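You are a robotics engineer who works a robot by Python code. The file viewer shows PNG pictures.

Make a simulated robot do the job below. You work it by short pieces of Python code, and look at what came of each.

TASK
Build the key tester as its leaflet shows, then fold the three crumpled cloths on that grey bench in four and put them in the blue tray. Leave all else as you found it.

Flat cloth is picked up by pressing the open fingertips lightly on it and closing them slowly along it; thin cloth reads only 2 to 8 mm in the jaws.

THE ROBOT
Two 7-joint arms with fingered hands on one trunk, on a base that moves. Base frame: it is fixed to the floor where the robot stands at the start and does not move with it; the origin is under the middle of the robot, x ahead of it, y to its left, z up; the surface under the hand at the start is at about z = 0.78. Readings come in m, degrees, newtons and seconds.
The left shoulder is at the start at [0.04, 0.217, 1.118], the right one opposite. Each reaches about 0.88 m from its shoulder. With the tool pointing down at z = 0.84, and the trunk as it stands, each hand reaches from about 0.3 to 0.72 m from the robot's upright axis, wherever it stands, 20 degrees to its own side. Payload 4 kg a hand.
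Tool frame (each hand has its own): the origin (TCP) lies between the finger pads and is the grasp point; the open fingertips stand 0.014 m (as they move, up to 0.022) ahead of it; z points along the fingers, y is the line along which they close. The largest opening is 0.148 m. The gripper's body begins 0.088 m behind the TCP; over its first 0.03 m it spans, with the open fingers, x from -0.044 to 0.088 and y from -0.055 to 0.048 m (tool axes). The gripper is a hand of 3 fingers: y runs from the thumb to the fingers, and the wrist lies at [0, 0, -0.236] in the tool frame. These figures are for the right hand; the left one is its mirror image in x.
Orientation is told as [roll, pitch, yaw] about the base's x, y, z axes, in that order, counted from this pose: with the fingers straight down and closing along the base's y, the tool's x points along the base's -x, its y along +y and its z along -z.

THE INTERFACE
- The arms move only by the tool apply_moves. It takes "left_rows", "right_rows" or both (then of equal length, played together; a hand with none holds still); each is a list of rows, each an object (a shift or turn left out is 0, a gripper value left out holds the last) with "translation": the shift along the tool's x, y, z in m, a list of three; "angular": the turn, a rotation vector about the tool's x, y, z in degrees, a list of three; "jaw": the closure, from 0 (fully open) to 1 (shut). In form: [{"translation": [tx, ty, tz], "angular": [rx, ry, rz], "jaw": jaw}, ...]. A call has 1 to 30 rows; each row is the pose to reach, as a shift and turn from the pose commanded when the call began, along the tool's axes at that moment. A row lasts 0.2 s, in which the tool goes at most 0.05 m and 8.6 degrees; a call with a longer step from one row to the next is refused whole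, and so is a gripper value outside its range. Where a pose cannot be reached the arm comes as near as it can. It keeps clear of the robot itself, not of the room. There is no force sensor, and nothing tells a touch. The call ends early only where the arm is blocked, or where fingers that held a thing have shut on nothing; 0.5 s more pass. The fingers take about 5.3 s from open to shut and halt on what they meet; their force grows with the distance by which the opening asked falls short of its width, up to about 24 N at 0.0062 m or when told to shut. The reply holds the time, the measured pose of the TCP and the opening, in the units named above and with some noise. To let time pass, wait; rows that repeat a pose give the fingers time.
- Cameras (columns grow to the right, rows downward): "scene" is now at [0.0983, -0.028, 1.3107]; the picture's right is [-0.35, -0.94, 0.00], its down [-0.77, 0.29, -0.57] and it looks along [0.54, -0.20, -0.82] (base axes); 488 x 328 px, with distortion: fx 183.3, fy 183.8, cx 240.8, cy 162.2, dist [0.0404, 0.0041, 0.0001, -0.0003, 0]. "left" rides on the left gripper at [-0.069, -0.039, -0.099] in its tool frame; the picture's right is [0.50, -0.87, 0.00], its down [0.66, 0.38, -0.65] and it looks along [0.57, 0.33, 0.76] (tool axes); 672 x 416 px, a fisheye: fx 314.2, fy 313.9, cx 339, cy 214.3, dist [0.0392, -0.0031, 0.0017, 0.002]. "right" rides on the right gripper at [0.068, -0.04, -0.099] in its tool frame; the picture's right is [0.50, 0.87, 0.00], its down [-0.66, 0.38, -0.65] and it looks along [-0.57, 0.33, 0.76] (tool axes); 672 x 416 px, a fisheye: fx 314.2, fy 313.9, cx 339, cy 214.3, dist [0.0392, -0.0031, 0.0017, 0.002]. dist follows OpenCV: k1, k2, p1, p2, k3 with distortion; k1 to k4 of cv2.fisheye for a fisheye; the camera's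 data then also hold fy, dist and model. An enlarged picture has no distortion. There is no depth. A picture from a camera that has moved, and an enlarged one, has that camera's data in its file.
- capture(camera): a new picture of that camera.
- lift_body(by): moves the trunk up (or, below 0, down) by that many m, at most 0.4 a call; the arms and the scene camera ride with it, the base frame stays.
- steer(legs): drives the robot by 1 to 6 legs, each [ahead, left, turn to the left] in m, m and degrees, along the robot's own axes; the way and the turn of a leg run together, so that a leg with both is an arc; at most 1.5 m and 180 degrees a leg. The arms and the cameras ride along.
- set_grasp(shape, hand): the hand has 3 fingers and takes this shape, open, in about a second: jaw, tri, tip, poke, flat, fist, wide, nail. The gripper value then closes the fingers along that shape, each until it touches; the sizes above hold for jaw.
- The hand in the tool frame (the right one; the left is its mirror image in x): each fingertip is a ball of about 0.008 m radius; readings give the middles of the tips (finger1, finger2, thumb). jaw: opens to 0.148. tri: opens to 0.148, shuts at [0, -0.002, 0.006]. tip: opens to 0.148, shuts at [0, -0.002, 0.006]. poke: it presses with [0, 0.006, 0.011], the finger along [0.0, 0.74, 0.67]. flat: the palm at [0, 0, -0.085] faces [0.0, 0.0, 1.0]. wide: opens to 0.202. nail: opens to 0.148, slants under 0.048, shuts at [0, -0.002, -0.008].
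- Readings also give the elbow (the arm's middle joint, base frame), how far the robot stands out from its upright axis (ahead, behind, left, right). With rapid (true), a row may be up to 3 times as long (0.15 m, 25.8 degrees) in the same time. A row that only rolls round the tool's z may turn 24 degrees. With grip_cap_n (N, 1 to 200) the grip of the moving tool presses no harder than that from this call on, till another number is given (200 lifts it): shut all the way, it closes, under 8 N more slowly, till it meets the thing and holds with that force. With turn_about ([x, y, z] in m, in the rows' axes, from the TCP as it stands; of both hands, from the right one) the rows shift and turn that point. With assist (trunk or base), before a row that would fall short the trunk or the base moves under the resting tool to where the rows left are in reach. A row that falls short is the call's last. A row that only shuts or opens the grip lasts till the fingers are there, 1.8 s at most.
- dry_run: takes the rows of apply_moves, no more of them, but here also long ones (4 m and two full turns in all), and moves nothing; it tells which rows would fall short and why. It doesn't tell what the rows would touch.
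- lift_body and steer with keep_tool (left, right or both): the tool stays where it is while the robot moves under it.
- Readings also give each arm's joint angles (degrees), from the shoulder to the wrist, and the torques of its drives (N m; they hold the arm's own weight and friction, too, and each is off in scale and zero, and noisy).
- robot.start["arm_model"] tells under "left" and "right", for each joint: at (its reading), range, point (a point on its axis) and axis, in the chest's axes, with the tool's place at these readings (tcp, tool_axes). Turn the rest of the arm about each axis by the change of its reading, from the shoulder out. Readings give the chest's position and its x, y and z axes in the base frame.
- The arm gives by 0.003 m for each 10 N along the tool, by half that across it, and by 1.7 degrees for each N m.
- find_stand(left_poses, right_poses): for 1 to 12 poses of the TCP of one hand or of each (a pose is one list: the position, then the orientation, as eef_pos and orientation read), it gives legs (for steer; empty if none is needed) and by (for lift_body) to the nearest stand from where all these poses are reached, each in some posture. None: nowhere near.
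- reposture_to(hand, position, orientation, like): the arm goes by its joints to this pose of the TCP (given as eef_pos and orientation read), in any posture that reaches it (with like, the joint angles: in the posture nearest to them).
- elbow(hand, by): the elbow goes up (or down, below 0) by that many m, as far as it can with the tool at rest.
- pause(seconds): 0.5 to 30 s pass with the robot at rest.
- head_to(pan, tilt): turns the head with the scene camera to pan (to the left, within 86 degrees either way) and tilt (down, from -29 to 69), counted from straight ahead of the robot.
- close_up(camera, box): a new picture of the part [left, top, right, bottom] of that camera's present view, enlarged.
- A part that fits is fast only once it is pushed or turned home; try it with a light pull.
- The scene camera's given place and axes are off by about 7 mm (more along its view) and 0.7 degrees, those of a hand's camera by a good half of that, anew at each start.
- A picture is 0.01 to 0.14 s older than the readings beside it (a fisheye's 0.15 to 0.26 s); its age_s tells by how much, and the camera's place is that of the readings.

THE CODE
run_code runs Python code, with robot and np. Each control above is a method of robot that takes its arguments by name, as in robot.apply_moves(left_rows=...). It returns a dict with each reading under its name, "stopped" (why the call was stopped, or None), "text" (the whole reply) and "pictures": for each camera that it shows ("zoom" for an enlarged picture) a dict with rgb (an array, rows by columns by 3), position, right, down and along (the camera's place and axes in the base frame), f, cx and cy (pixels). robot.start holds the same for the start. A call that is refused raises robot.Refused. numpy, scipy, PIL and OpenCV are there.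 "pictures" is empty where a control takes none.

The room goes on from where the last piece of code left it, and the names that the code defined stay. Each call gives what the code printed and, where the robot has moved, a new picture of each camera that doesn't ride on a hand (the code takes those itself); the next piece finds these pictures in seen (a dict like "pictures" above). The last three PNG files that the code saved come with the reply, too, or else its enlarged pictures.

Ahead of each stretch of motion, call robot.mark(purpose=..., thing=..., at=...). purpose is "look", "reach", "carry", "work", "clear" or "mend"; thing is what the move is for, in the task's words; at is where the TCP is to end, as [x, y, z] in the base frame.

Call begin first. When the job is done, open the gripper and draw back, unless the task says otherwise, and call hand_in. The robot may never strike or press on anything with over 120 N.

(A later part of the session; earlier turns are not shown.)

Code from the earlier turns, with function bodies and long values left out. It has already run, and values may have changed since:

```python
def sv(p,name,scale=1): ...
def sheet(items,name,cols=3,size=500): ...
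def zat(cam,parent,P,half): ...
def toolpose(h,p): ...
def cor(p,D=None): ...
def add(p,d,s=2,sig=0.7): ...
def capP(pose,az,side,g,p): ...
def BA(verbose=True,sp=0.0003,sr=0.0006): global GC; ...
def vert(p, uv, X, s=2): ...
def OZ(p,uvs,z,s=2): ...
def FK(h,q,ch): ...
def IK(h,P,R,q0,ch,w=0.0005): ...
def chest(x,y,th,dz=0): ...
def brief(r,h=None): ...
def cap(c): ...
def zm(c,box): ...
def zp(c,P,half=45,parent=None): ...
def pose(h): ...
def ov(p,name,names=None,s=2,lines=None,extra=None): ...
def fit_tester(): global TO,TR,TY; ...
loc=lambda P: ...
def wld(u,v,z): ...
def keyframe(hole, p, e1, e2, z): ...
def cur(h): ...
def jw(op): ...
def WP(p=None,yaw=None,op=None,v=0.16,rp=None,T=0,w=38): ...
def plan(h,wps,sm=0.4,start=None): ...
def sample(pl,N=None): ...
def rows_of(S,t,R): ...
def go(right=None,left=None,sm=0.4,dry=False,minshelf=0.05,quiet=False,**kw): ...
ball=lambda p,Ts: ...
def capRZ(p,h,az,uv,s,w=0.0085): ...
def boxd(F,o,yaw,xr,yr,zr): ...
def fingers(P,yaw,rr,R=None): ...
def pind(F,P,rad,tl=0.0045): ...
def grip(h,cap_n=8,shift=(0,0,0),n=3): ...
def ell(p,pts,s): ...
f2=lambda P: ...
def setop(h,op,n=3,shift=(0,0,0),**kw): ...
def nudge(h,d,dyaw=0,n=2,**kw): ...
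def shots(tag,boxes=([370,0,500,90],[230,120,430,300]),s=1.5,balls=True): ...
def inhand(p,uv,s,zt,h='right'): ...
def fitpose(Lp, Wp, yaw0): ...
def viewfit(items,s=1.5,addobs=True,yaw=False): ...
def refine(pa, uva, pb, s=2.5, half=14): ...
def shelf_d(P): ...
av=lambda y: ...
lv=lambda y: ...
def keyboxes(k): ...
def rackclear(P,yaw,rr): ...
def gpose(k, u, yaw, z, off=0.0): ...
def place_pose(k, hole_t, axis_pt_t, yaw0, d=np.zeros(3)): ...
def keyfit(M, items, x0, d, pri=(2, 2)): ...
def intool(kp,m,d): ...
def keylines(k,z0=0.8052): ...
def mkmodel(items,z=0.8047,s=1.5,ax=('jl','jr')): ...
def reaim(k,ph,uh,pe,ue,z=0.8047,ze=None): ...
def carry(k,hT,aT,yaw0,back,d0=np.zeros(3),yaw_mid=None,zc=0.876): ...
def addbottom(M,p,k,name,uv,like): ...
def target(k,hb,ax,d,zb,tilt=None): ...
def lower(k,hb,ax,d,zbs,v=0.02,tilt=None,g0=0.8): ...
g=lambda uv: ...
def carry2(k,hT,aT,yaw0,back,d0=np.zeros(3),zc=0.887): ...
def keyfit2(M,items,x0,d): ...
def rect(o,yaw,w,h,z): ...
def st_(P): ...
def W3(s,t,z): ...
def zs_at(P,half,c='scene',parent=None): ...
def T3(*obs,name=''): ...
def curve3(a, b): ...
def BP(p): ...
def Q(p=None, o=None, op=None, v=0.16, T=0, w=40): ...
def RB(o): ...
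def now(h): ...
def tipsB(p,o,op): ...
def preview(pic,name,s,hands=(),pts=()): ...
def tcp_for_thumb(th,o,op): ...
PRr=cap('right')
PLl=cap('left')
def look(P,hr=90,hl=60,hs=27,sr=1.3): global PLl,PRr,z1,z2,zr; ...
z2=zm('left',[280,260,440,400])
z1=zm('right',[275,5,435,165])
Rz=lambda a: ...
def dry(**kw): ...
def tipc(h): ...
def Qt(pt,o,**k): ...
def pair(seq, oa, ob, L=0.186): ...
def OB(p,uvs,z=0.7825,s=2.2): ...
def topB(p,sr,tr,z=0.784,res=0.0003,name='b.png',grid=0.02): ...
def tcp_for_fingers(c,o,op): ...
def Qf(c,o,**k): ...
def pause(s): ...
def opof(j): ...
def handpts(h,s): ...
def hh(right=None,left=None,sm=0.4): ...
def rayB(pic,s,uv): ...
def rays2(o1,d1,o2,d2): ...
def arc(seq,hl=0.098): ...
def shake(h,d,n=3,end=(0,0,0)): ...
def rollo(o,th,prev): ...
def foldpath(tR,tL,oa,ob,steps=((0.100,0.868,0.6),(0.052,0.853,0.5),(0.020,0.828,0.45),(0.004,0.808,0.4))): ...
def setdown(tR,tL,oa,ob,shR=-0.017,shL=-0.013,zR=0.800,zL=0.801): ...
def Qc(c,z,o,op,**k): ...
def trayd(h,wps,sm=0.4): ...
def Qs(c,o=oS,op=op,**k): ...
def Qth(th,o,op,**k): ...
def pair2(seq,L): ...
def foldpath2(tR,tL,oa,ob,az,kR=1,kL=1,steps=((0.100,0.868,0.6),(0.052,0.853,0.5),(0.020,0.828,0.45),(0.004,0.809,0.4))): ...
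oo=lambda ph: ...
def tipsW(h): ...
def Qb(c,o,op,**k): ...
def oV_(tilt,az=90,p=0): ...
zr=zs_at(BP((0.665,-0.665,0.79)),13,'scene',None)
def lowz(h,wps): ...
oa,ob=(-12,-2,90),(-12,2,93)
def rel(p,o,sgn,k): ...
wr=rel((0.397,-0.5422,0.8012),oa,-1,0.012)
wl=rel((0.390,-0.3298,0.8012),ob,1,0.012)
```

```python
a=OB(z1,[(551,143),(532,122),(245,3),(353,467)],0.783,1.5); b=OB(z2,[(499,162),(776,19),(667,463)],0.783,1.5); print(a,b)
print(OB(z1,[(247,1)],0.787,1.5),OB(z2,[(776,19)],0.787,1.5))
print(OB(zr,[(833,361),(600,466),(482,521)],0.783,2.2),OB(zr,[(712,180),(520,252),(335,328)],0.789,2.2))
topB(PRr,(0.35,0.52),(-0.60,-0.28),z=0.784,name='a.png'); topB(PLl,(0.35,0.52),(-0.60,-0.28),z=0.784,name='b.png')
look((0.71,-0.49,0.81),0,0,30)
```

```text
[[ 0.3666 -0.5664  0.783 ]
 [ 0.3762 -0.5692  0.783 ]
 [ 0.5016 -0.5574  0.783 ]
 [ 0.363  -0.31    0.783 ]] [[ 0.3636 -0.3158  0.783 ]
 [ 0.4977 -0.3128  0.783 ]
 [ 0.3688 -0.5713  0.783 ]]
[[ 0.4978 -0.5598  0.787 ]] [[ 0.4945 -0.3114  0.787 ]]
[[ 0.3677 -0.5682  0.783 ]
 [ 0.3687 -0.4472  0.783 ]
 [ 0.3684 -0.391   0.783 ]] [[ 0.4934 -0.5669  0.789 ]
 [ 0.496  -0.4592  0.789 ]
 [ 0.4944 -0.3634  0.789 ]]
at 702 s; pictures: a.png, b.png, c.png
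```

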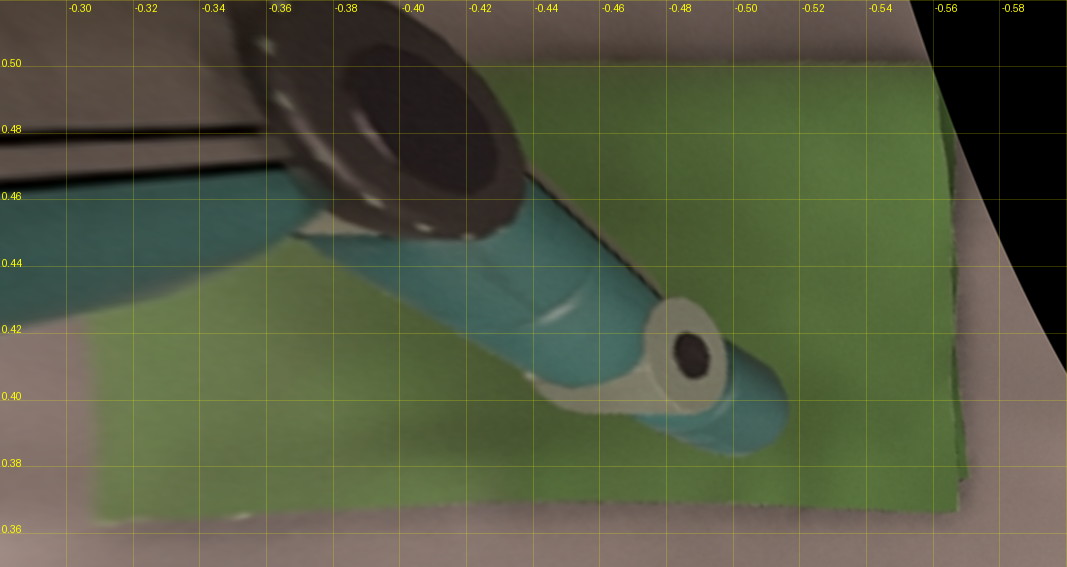

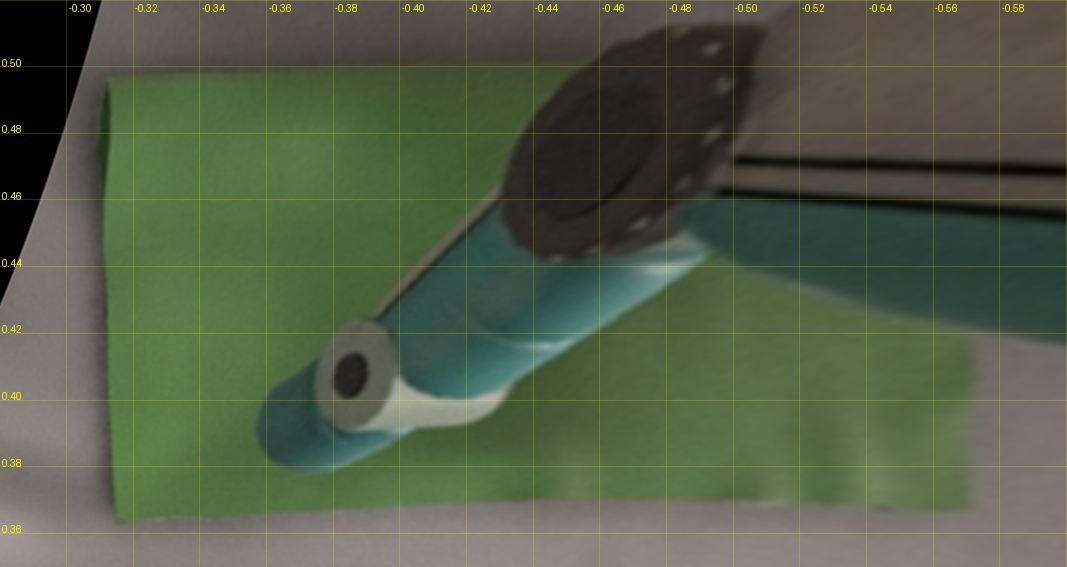

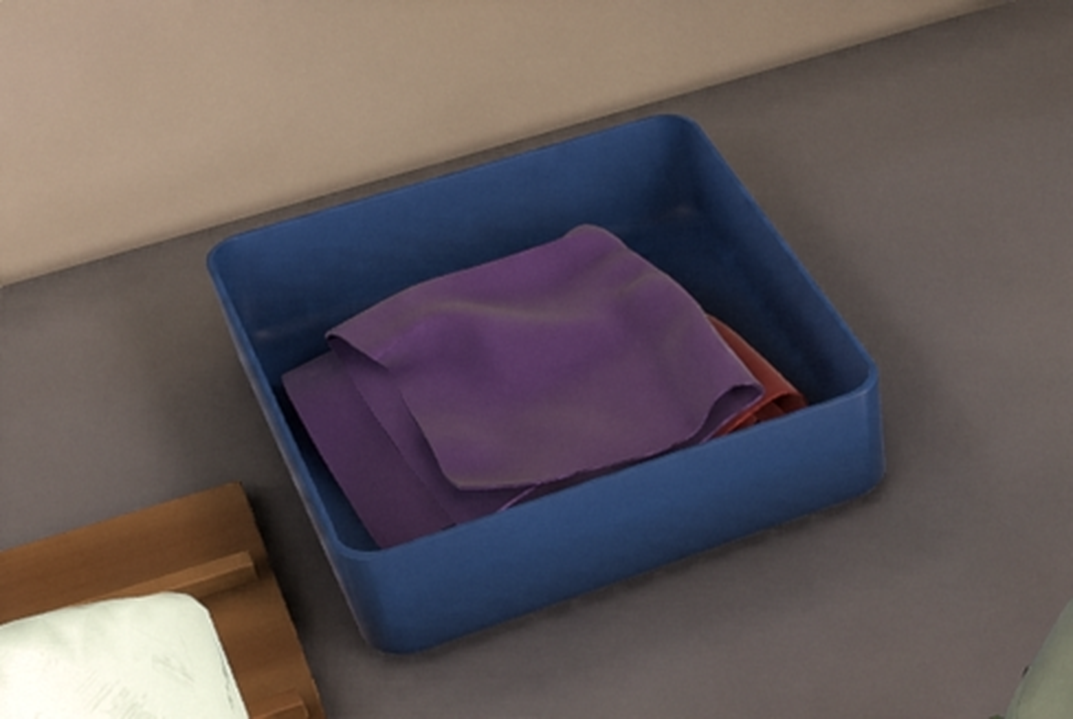

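```python
oC=(-24,0,92); c=(0.432,-0.4378)
wr=[Qc((0.425,-0.455),0.835,oC,0.064,T=1.0),Qc(c,0.803,oC,0.064,T=0.45),Qc(c,0.7875,oC,0.064,T=0.5),Qc(c,0.7862,oC,0.046,T=0.9),Qc(c,0.785,oC,0.03,T=0.9),Q(T=0.1)]
wl=[Qt((0.40,-0.235,0.905),(0,35,95),op=0.044,T=1.1)]
print(dry(right=wr,left=wl),hh(wr,wl).min(),lowz('right',wr)[1],lowz('left',wl))
print(np.round(tipsB(tcp_for_fingers(np.r_[c,0.785],oC,0.03),oC,0.03),4))
```

```text
every row is in reach 100 [49 48 47 46 45 42 33 20 10  3 -2 -4 -4 -4 -5 -5 -5 -6 -6 -6 -6 -6] [[157 158 158 157 156 153 151 151]
 [ 51  57  64  72  81  89  95  97]]
[[ 0.4327 -0.4577  0.785 ]
 [ 0.4313 -0.4179  0.785 ]
 [ 0.4635 -0.4367  0.799 ]]
at 702 s; pictures: scene
```

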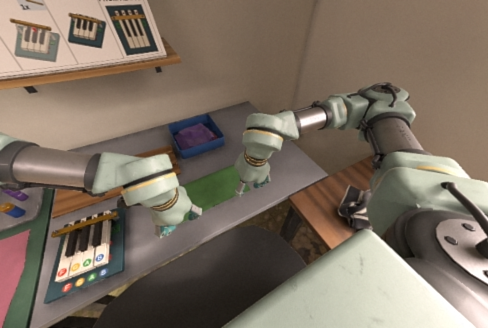

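```python
oC=(-28,0,92)
wr=[Qc((0.425,-0.455),0.835,oC,0.064,T=1.0),Qc(c,0.803,oC,0.064,T=0.45),Qc(c,0.7875,oC,0.064,T=0.5),Qc(c,0.7862,oC,0.046,T=0.9),Qc(c,0.7852,oC,0.03,T=0.9),Q(T=0.1)]
print(dry(right=wr,left=wl))
robot.mark(purpose='reach',thing='green cloth, middle',at=BP((0.44,-0.438,0.795)).tolist())
go(right=wr,left=wl,sm=0.3,grip_cap_n=16)
print(np.round(tipsW('right'),4))
look((0.43,-0.44,0.79),'full',110,42)
```

```text
every row is in reach
left rows 21 shelf 0.297
right rows 21 shelf 0.356
t=708.2 stopped=None
 left [0.4328, -0.1572, 0.9075] [-0.2, 34.8, 105.6] open 0.0430 q [94.4, 51.9, -98.6, 122.6, -96.1, 59.3, 55.4]
 right [0.5102, -0.3482, 0.7975] [-28.0, -0.1, 102.4] open 0.0215 q [85.4, 29.9, -108.1, 127.2, -164.1, 98.0, 73.7]
left joints allow a turn about the tool's z of: [220.0, -120.0]
right joints allow a turn about the tool's z of: [100.0, -290.0]
left err mm [-0.6  0.1  0.7] deg [-0.29 -0.21  0.1 ] tips [[-0.025, 0.0155, 0.0053], [0.0258, 0.0161, 0.0066], [0.0004, -0.0309, 0.0057]]
right err mm [-0.6  1.8  1.9] deg [-0.14 -0.16 -0.04] tips [[0.0124, 0.0063, 0.0038], [-0.0121, 0.0068, 0.0037], [-0.0006, -0.0191, 0.0053]]
[[ 0.4358 -0.4481  0.7913]
 [ 0.4345 -0.4236  0.7912]
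 [ 0.4585 -0.4343  0.802 ]]
at 708 s; pictures: scene, a.png, b.png, c.png
```

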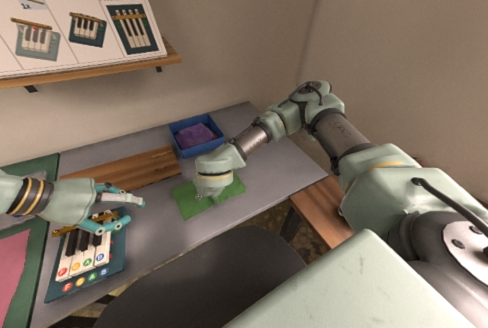

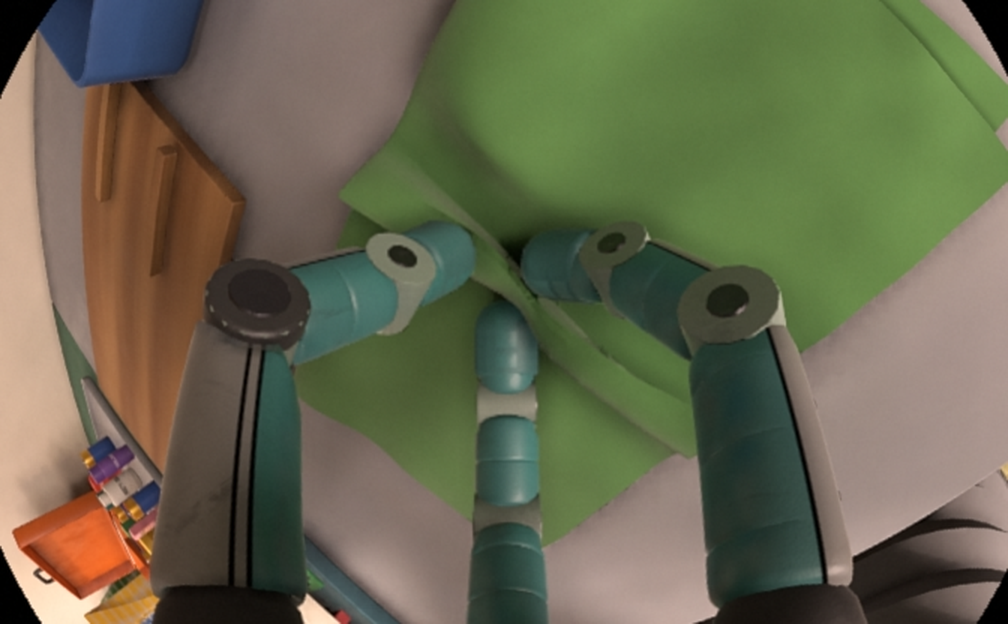

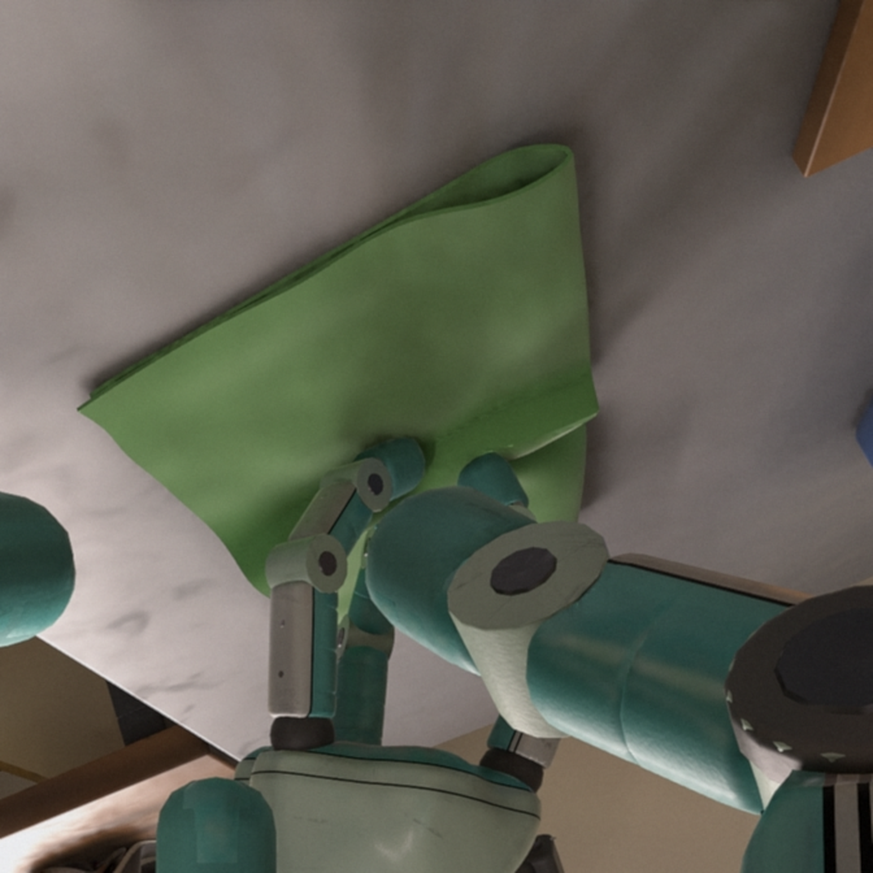

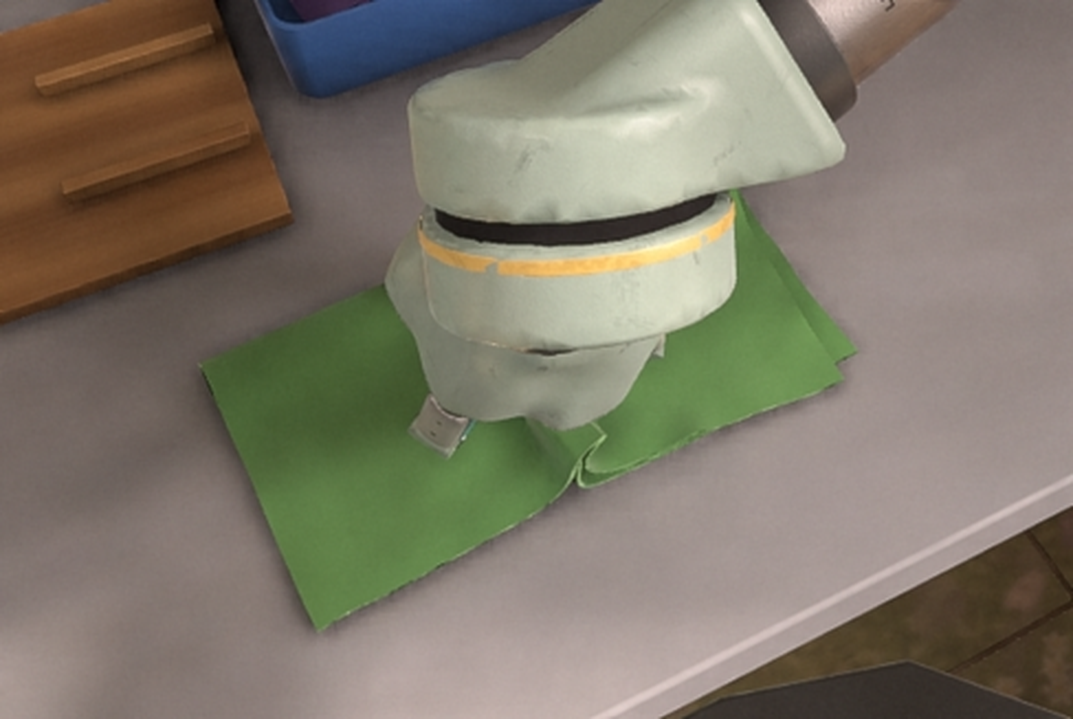

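```python
zfull=zr; z2h=z2
print(OB(zr,[(858,351),(844,377),(319,631),(200,365),(579,487)],0.783,2.2))
look((0.385,-0.44,0.795),120,0,10,sr=1.5)
zb=zs_at(BP((0.48,-0.44,0.795)),110,'right',PRr); sv(zb,'b.png',1.5)
```

```text
[[ 0.378  -0.5586  0.783 ]
 [ 0.3698 -0.5476  0.783 ]
 [ 0.3648 -0.3318  0.783 ]
 [ 0.4967 -0.3223  0.783 ]
 [ 0.3742 -0.4352  0.783 ]]
at 708 s; pictures: a.png, c.png, b.png
```

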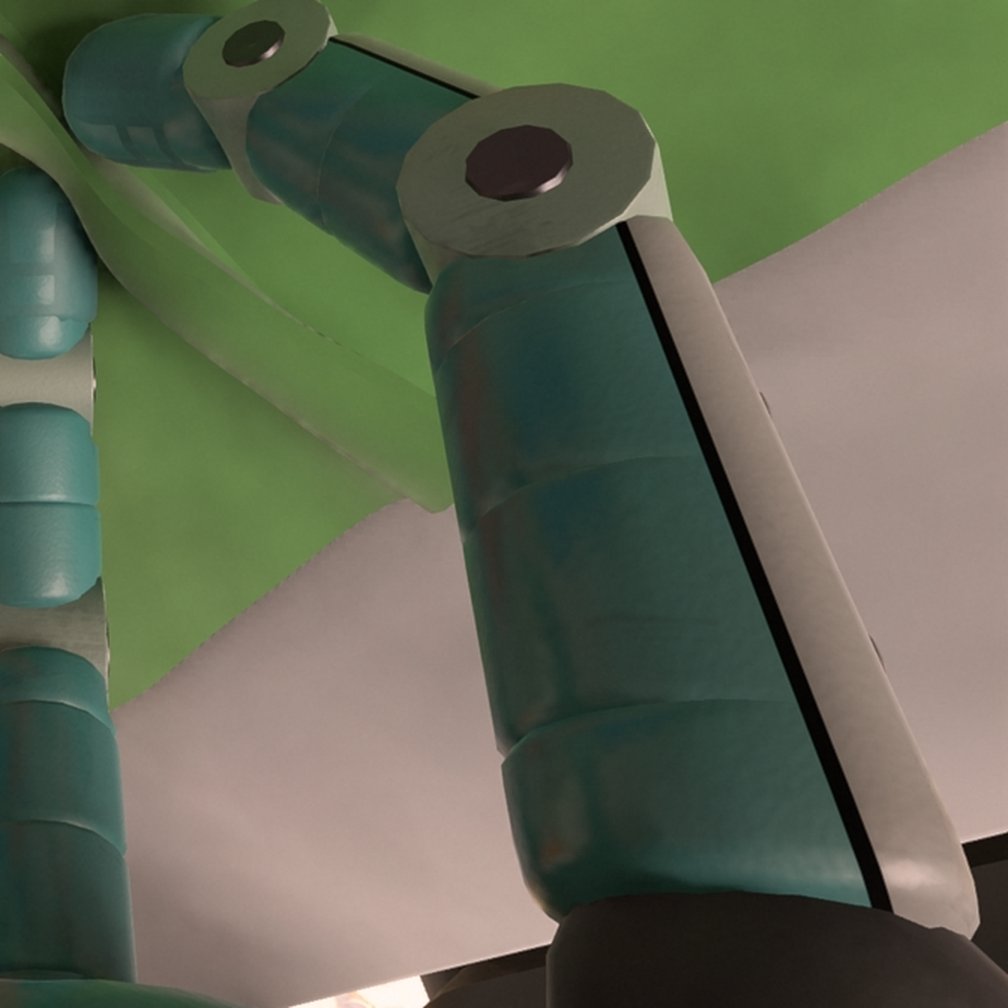

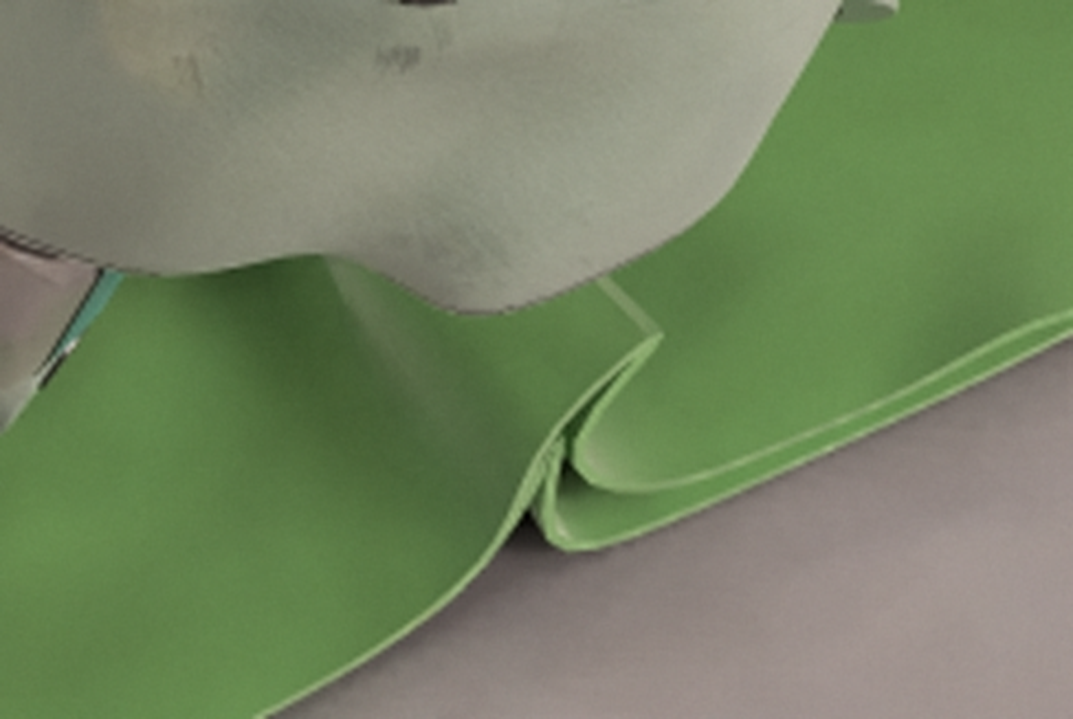

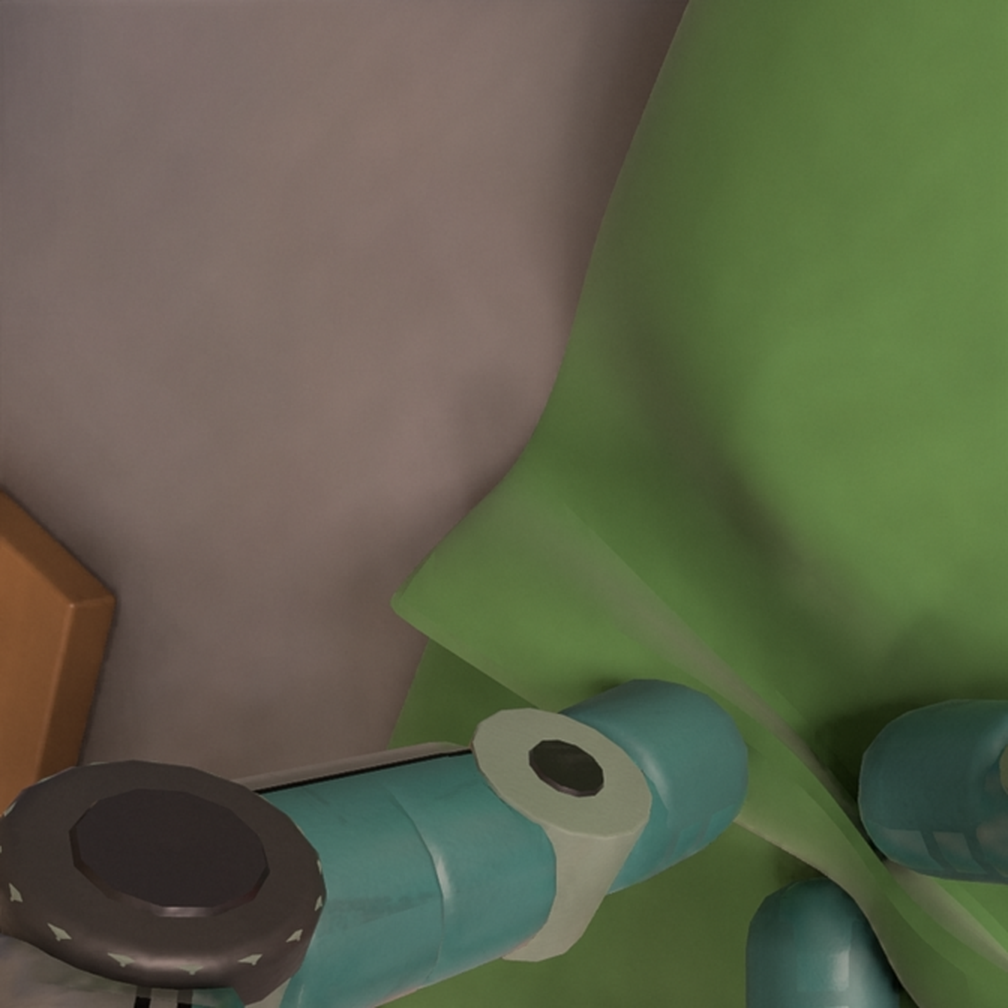

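```python
oV=tuple(rollo((-16,0,92),30,63)); print(oV)
wr=[Qc((0.433,-0.437),0.797,oC,0.034,T=0.45),Qb((0.441,-0.439,0.818),tuple(rollo((-22,0,92),14,78)),0.034,T=0.5),Qb((0.434,-0.442,0.820),oV,0.032,T=0.55)]
print(dry(right=wr)); go(right=wr,sm=0.3)
print(np.round(tipsW('right'),4))
look((0.42,-0.44,0.795),'full',110,22)
```

```text
(np.float64(-13.94608727501637), np.float64(-7.921642134988715), np.float64(62.97039555965296))
every row is in reach
right rows 9 shelf 0.32
t=711.3 stopped=None
 right [0.5051, -0.3567, 0.8245] [-13.8, -7.9, 73.5] open 0.0324 q [82.8, 32.5, -93.8, 122.0, -148.1, 104.2, 86.3]
right joints allow a turn about the tool's z of: [100.0, -300.0]
right err mm [ 0.3 -1.  -0.9] deg [ 0.08 -0.03  0.11] tips [[0.0208, 0.0115, 0.0058], [-0.0212, 0.0116, 0.0062], [0.0004, -0.0238, 0.0056]]
[[ 0.4149 -0.456   0.8135]
 [ 0.4338 -0.4189  0.8189]
 [ 0.4541 -0.4546  0.8249]]
at 711 s; pictures: scene, a.png, b.png, c.png
```

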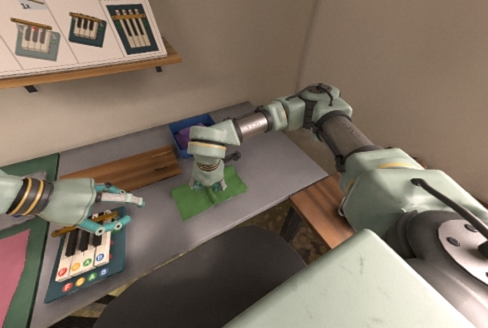

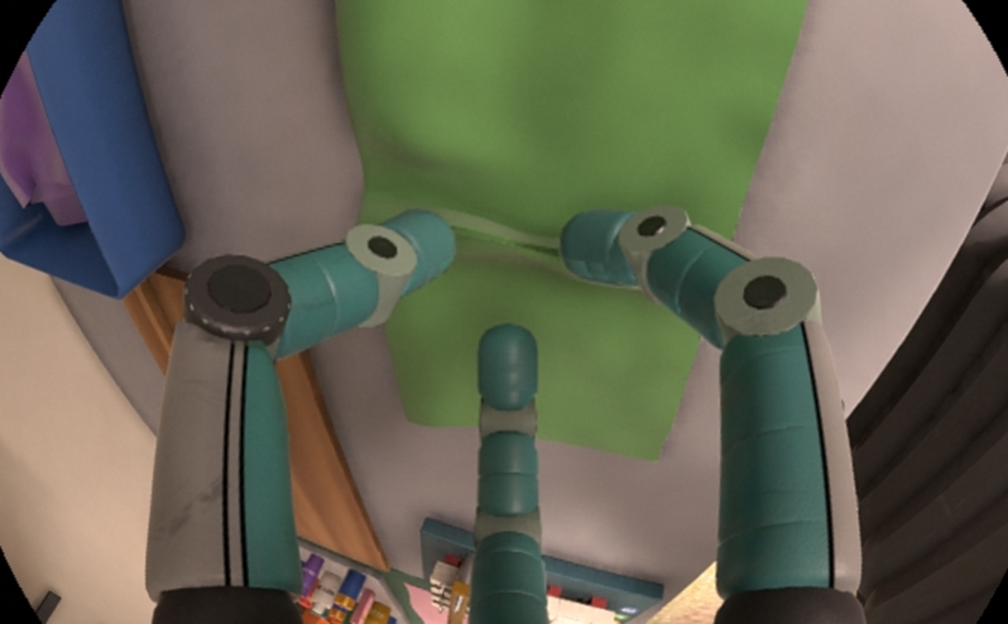

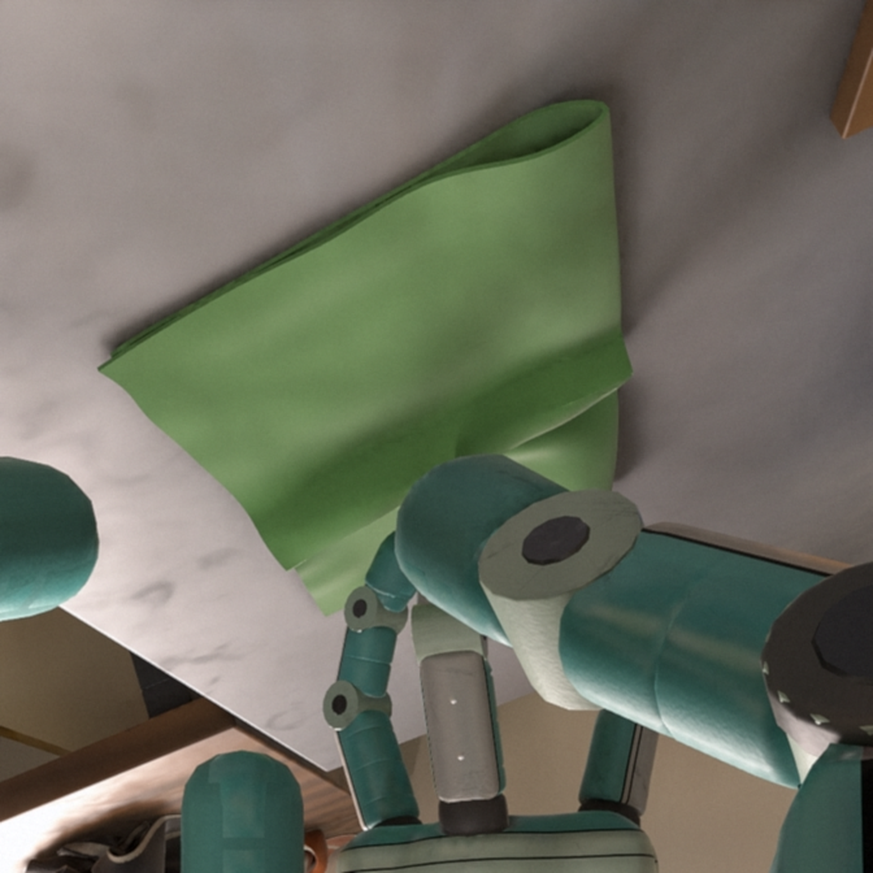

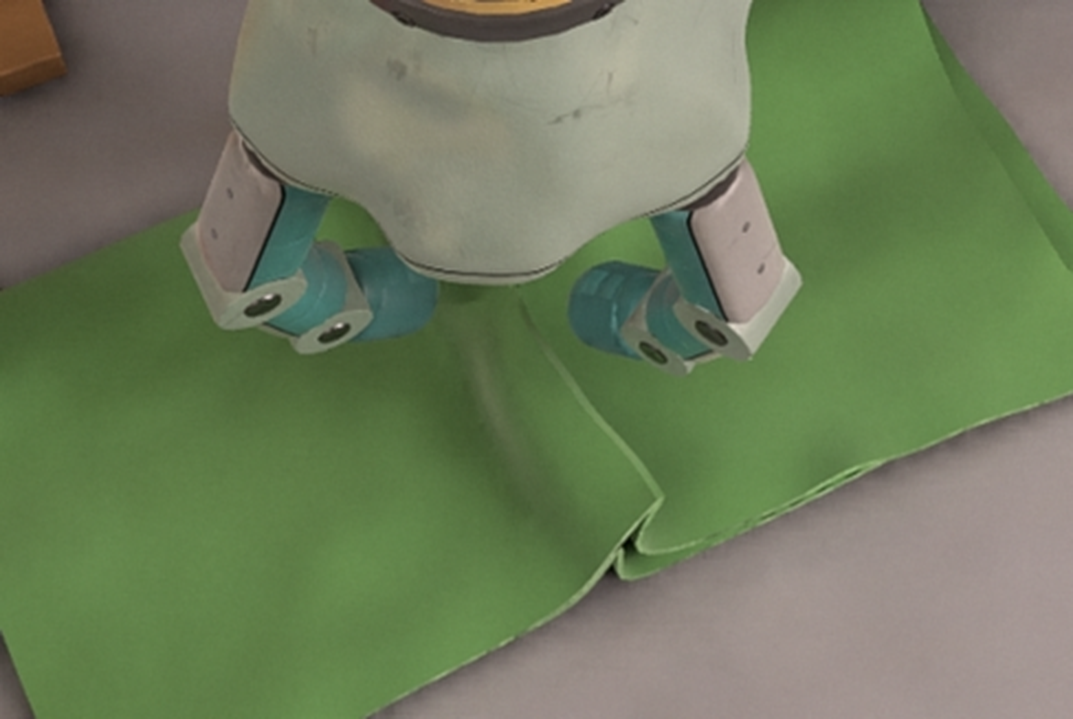

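```python
K=curve3((zr,2.2,[(662,497),(630,448),(595,408),(565,370),(535,335),(522,305)]),(z1,1.5,[(720,290),(640,268),(560,252),(500,238),(455,226)]))
K2=curve3((z2,1.3,[(632,373),(590,398),(550,425),(510,452)]),(z1,1.5,[(358,230),(400,232),(455,240),(500,250),(560,270)]))
print(OB(zr,[(625,577),(575,603)],0.783,2.2))
topB(PRr,(0.36,0.51),(-0.52,-0.36),z=0.798,res=0.0002,name='a.png',grid=0.01)
zb=zs_at(BP((0.432,-0.437,0.795)),70,'right',PRr); sv(zb,'b.png',1.5)
```

```text
(662, 497) [[0.375, -0.447, 0.804]]
(630, 448) [[0.385, -0.447, 0.806]]
(595, 408) [[0.4, -0.445, 0.801]]
(565, 370) [[0.412, -0.444, 0.799]]
(535, 335) [[0.425, -0.442, 0.796]]
(522, 305) [[0.433, -0.442, 0.796]]
(632, 373) [[0.498, -0.435, 0.794]]
(590, 398) [[0.486, -0.437, 0.795]]
(550, 425) [[0.472, -0.44, 0.797]]
(510, 452) [[0.458, -0.441, 0.799]]
[[ 0.3725 -0.4382  0.783 ]
 [ 0.3718 -0.4272  0.783 ]]
at 711 s; pictures: a.png, b.png
```

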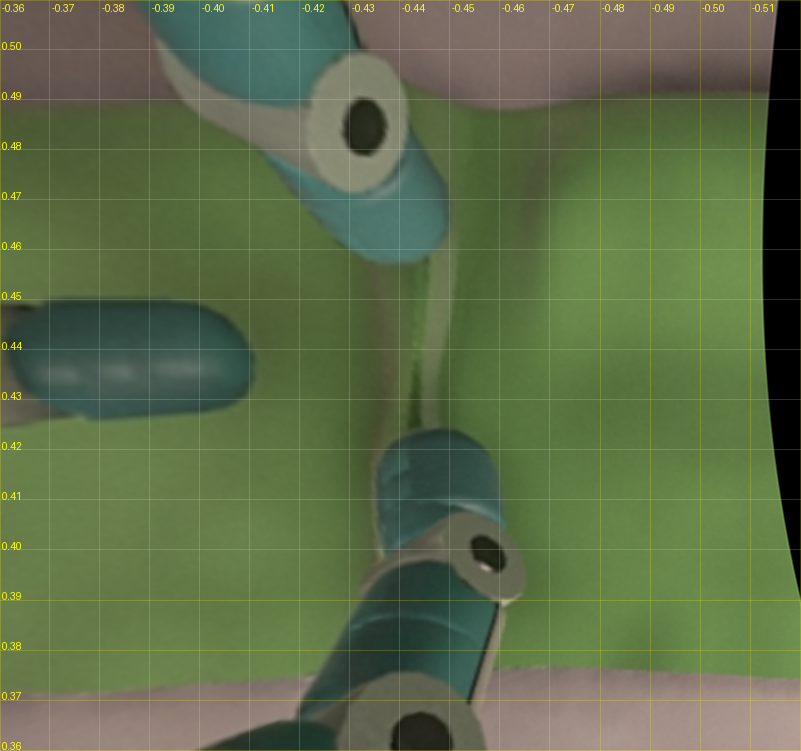

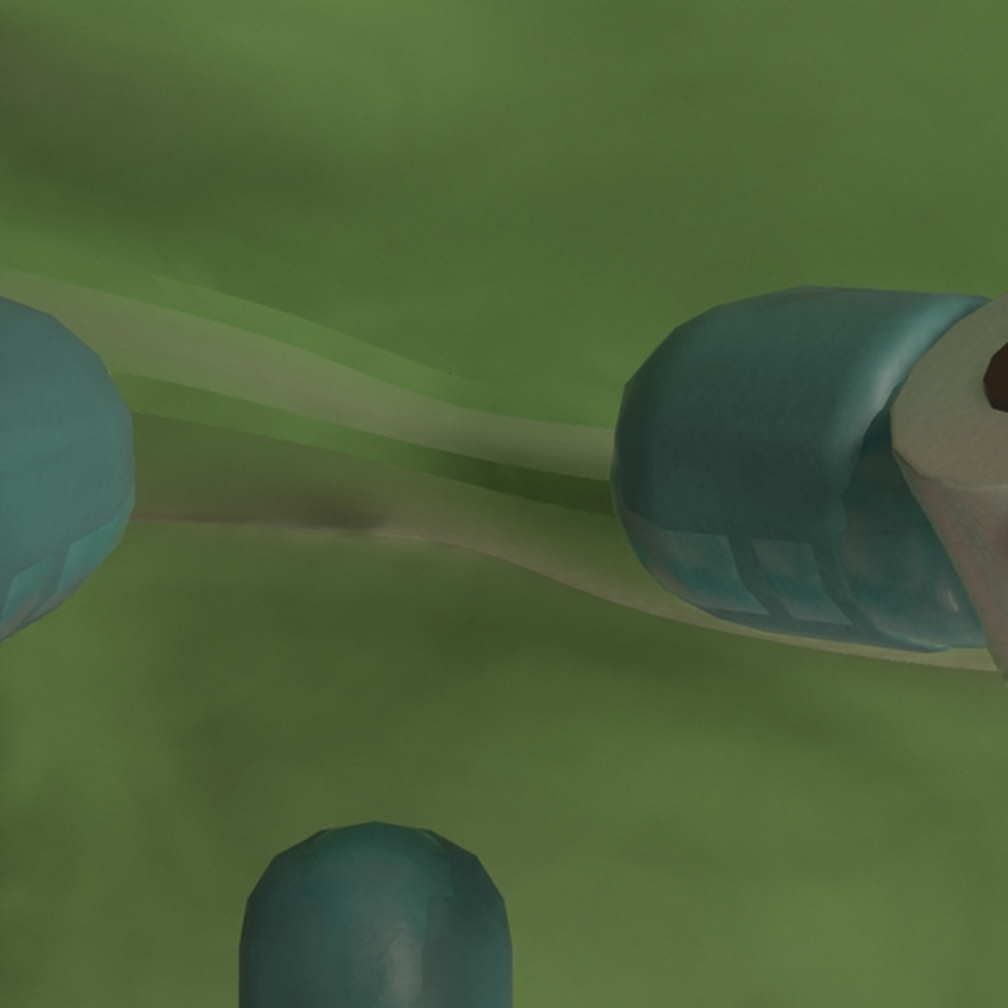

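```python
wr=[Qb((0.433,-0.4455,0.806),oV,0.038,T=0.35),Qb((0.433,-0.4450,0.7935),oV,0.037,T=0.4),Qb((0.432,-0.4428,0.7893),oV,0.022,T=0.7),Qb((0.431,-0.441,0.7865),oV,0.0,T=1.1),Q(T=0.35)]
print(dry(right=wr)); go(right=wr,sm=0.25,grip_cap_n=16)
print(np.round(tipsW('right'),4))
look((0.42,-0.44,0.795),'full',110,22)
```

```text
every row is in reach
right rows 16 shelf 0.321
t=715.0 stopped=None
 right [0.5022, -0.3557, 0.7942] [-14.3, -7.9, 73.6] open 0.0169 q [79.3, 31.9, -95.8, 121.2, -152.3, 102.5, 87.9]
right joints allow a turn about the tool's z of: [100.0, -300.0]
right err mm [ 0.5 -0.6  2.1] deg [-0.47 -0.02  0.13] tips [[0.0078, 0.0029, 0.0025], [-0.0078, 0.003, 0.0018], [0.0, -0.01, 0.0022]]
[[ 0.4245 -0.4472  0.79  ]
 [ 0.4312 -0.4334  0.7928]
 [ 0.4388 -0.4463  0.7946]]
at 715 s; pictures: scene, a.png, b.png, c.png
```

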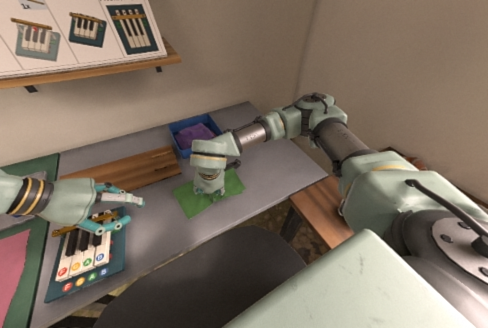

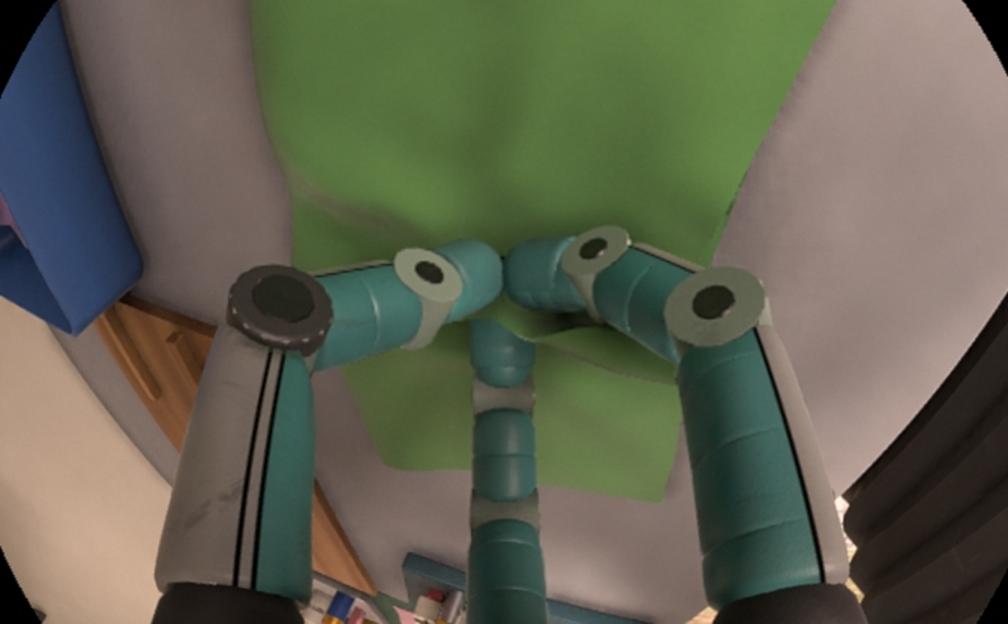

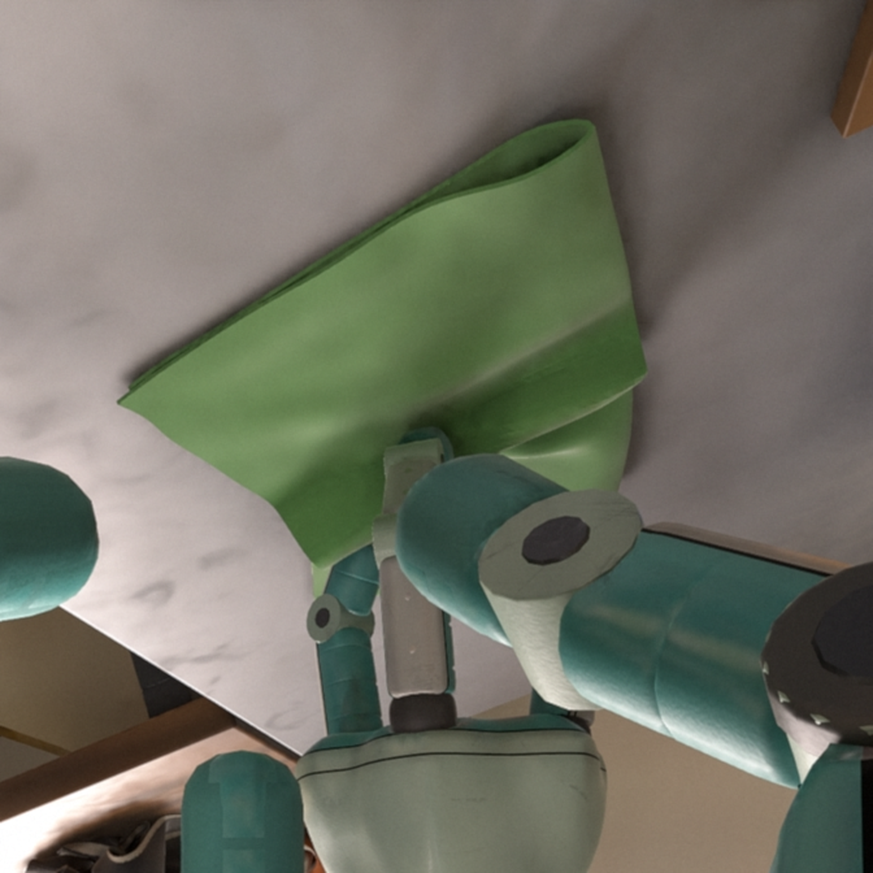

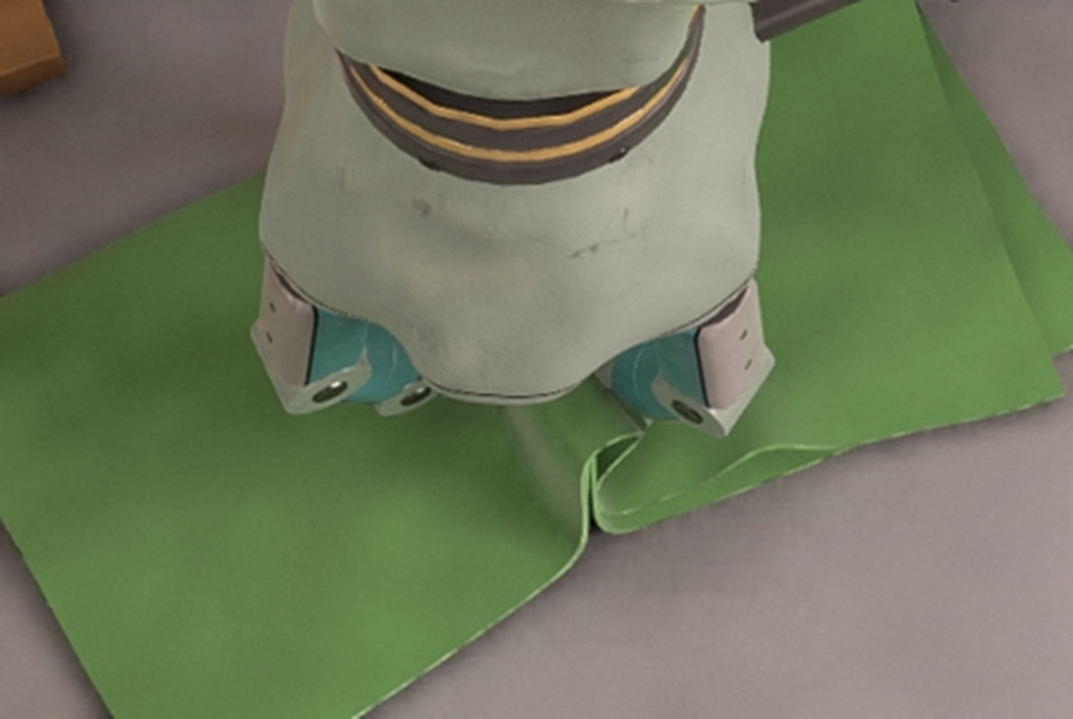

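```python
robot.mark(purpose='work',thing='green cloth, second fold',at=BP((0.435,-0.445,0.94)).tolist())
wr=[Qb((0.431,-0.441,0.82),oV,None,T=0.6),Qb((0.435,-0.443,0.94),oV,None,T=1.3)]
go(right=wr,sm=0.4)
pause(0.6)
look((0.435,-0.443,0.875),'full',130,32)
```

```text
right rows 12 shelf 0.316
t=717.9 stopped=None
 right [0.5069, -0.3563, 0.9431] [-13.7, -7.8, 73.5] open 0.0113 q [96.5, 32.5, -87.2, 122.0, -134.6, 111.9, 80.8]
right joints allow a turn about the tool's z of: [110.0, -270.0]
right err mm [ 0.8  0.1 -2.5] deg [0.13 0.06 0.05] tips [[0.0089, 0.0036, 0.0025], [-0.0087, 0.0021, 0.0031], [0.0004, -0.0103, 0.0042]]
at 719 s; pictures: scene, a.png, b.png, c.png
```

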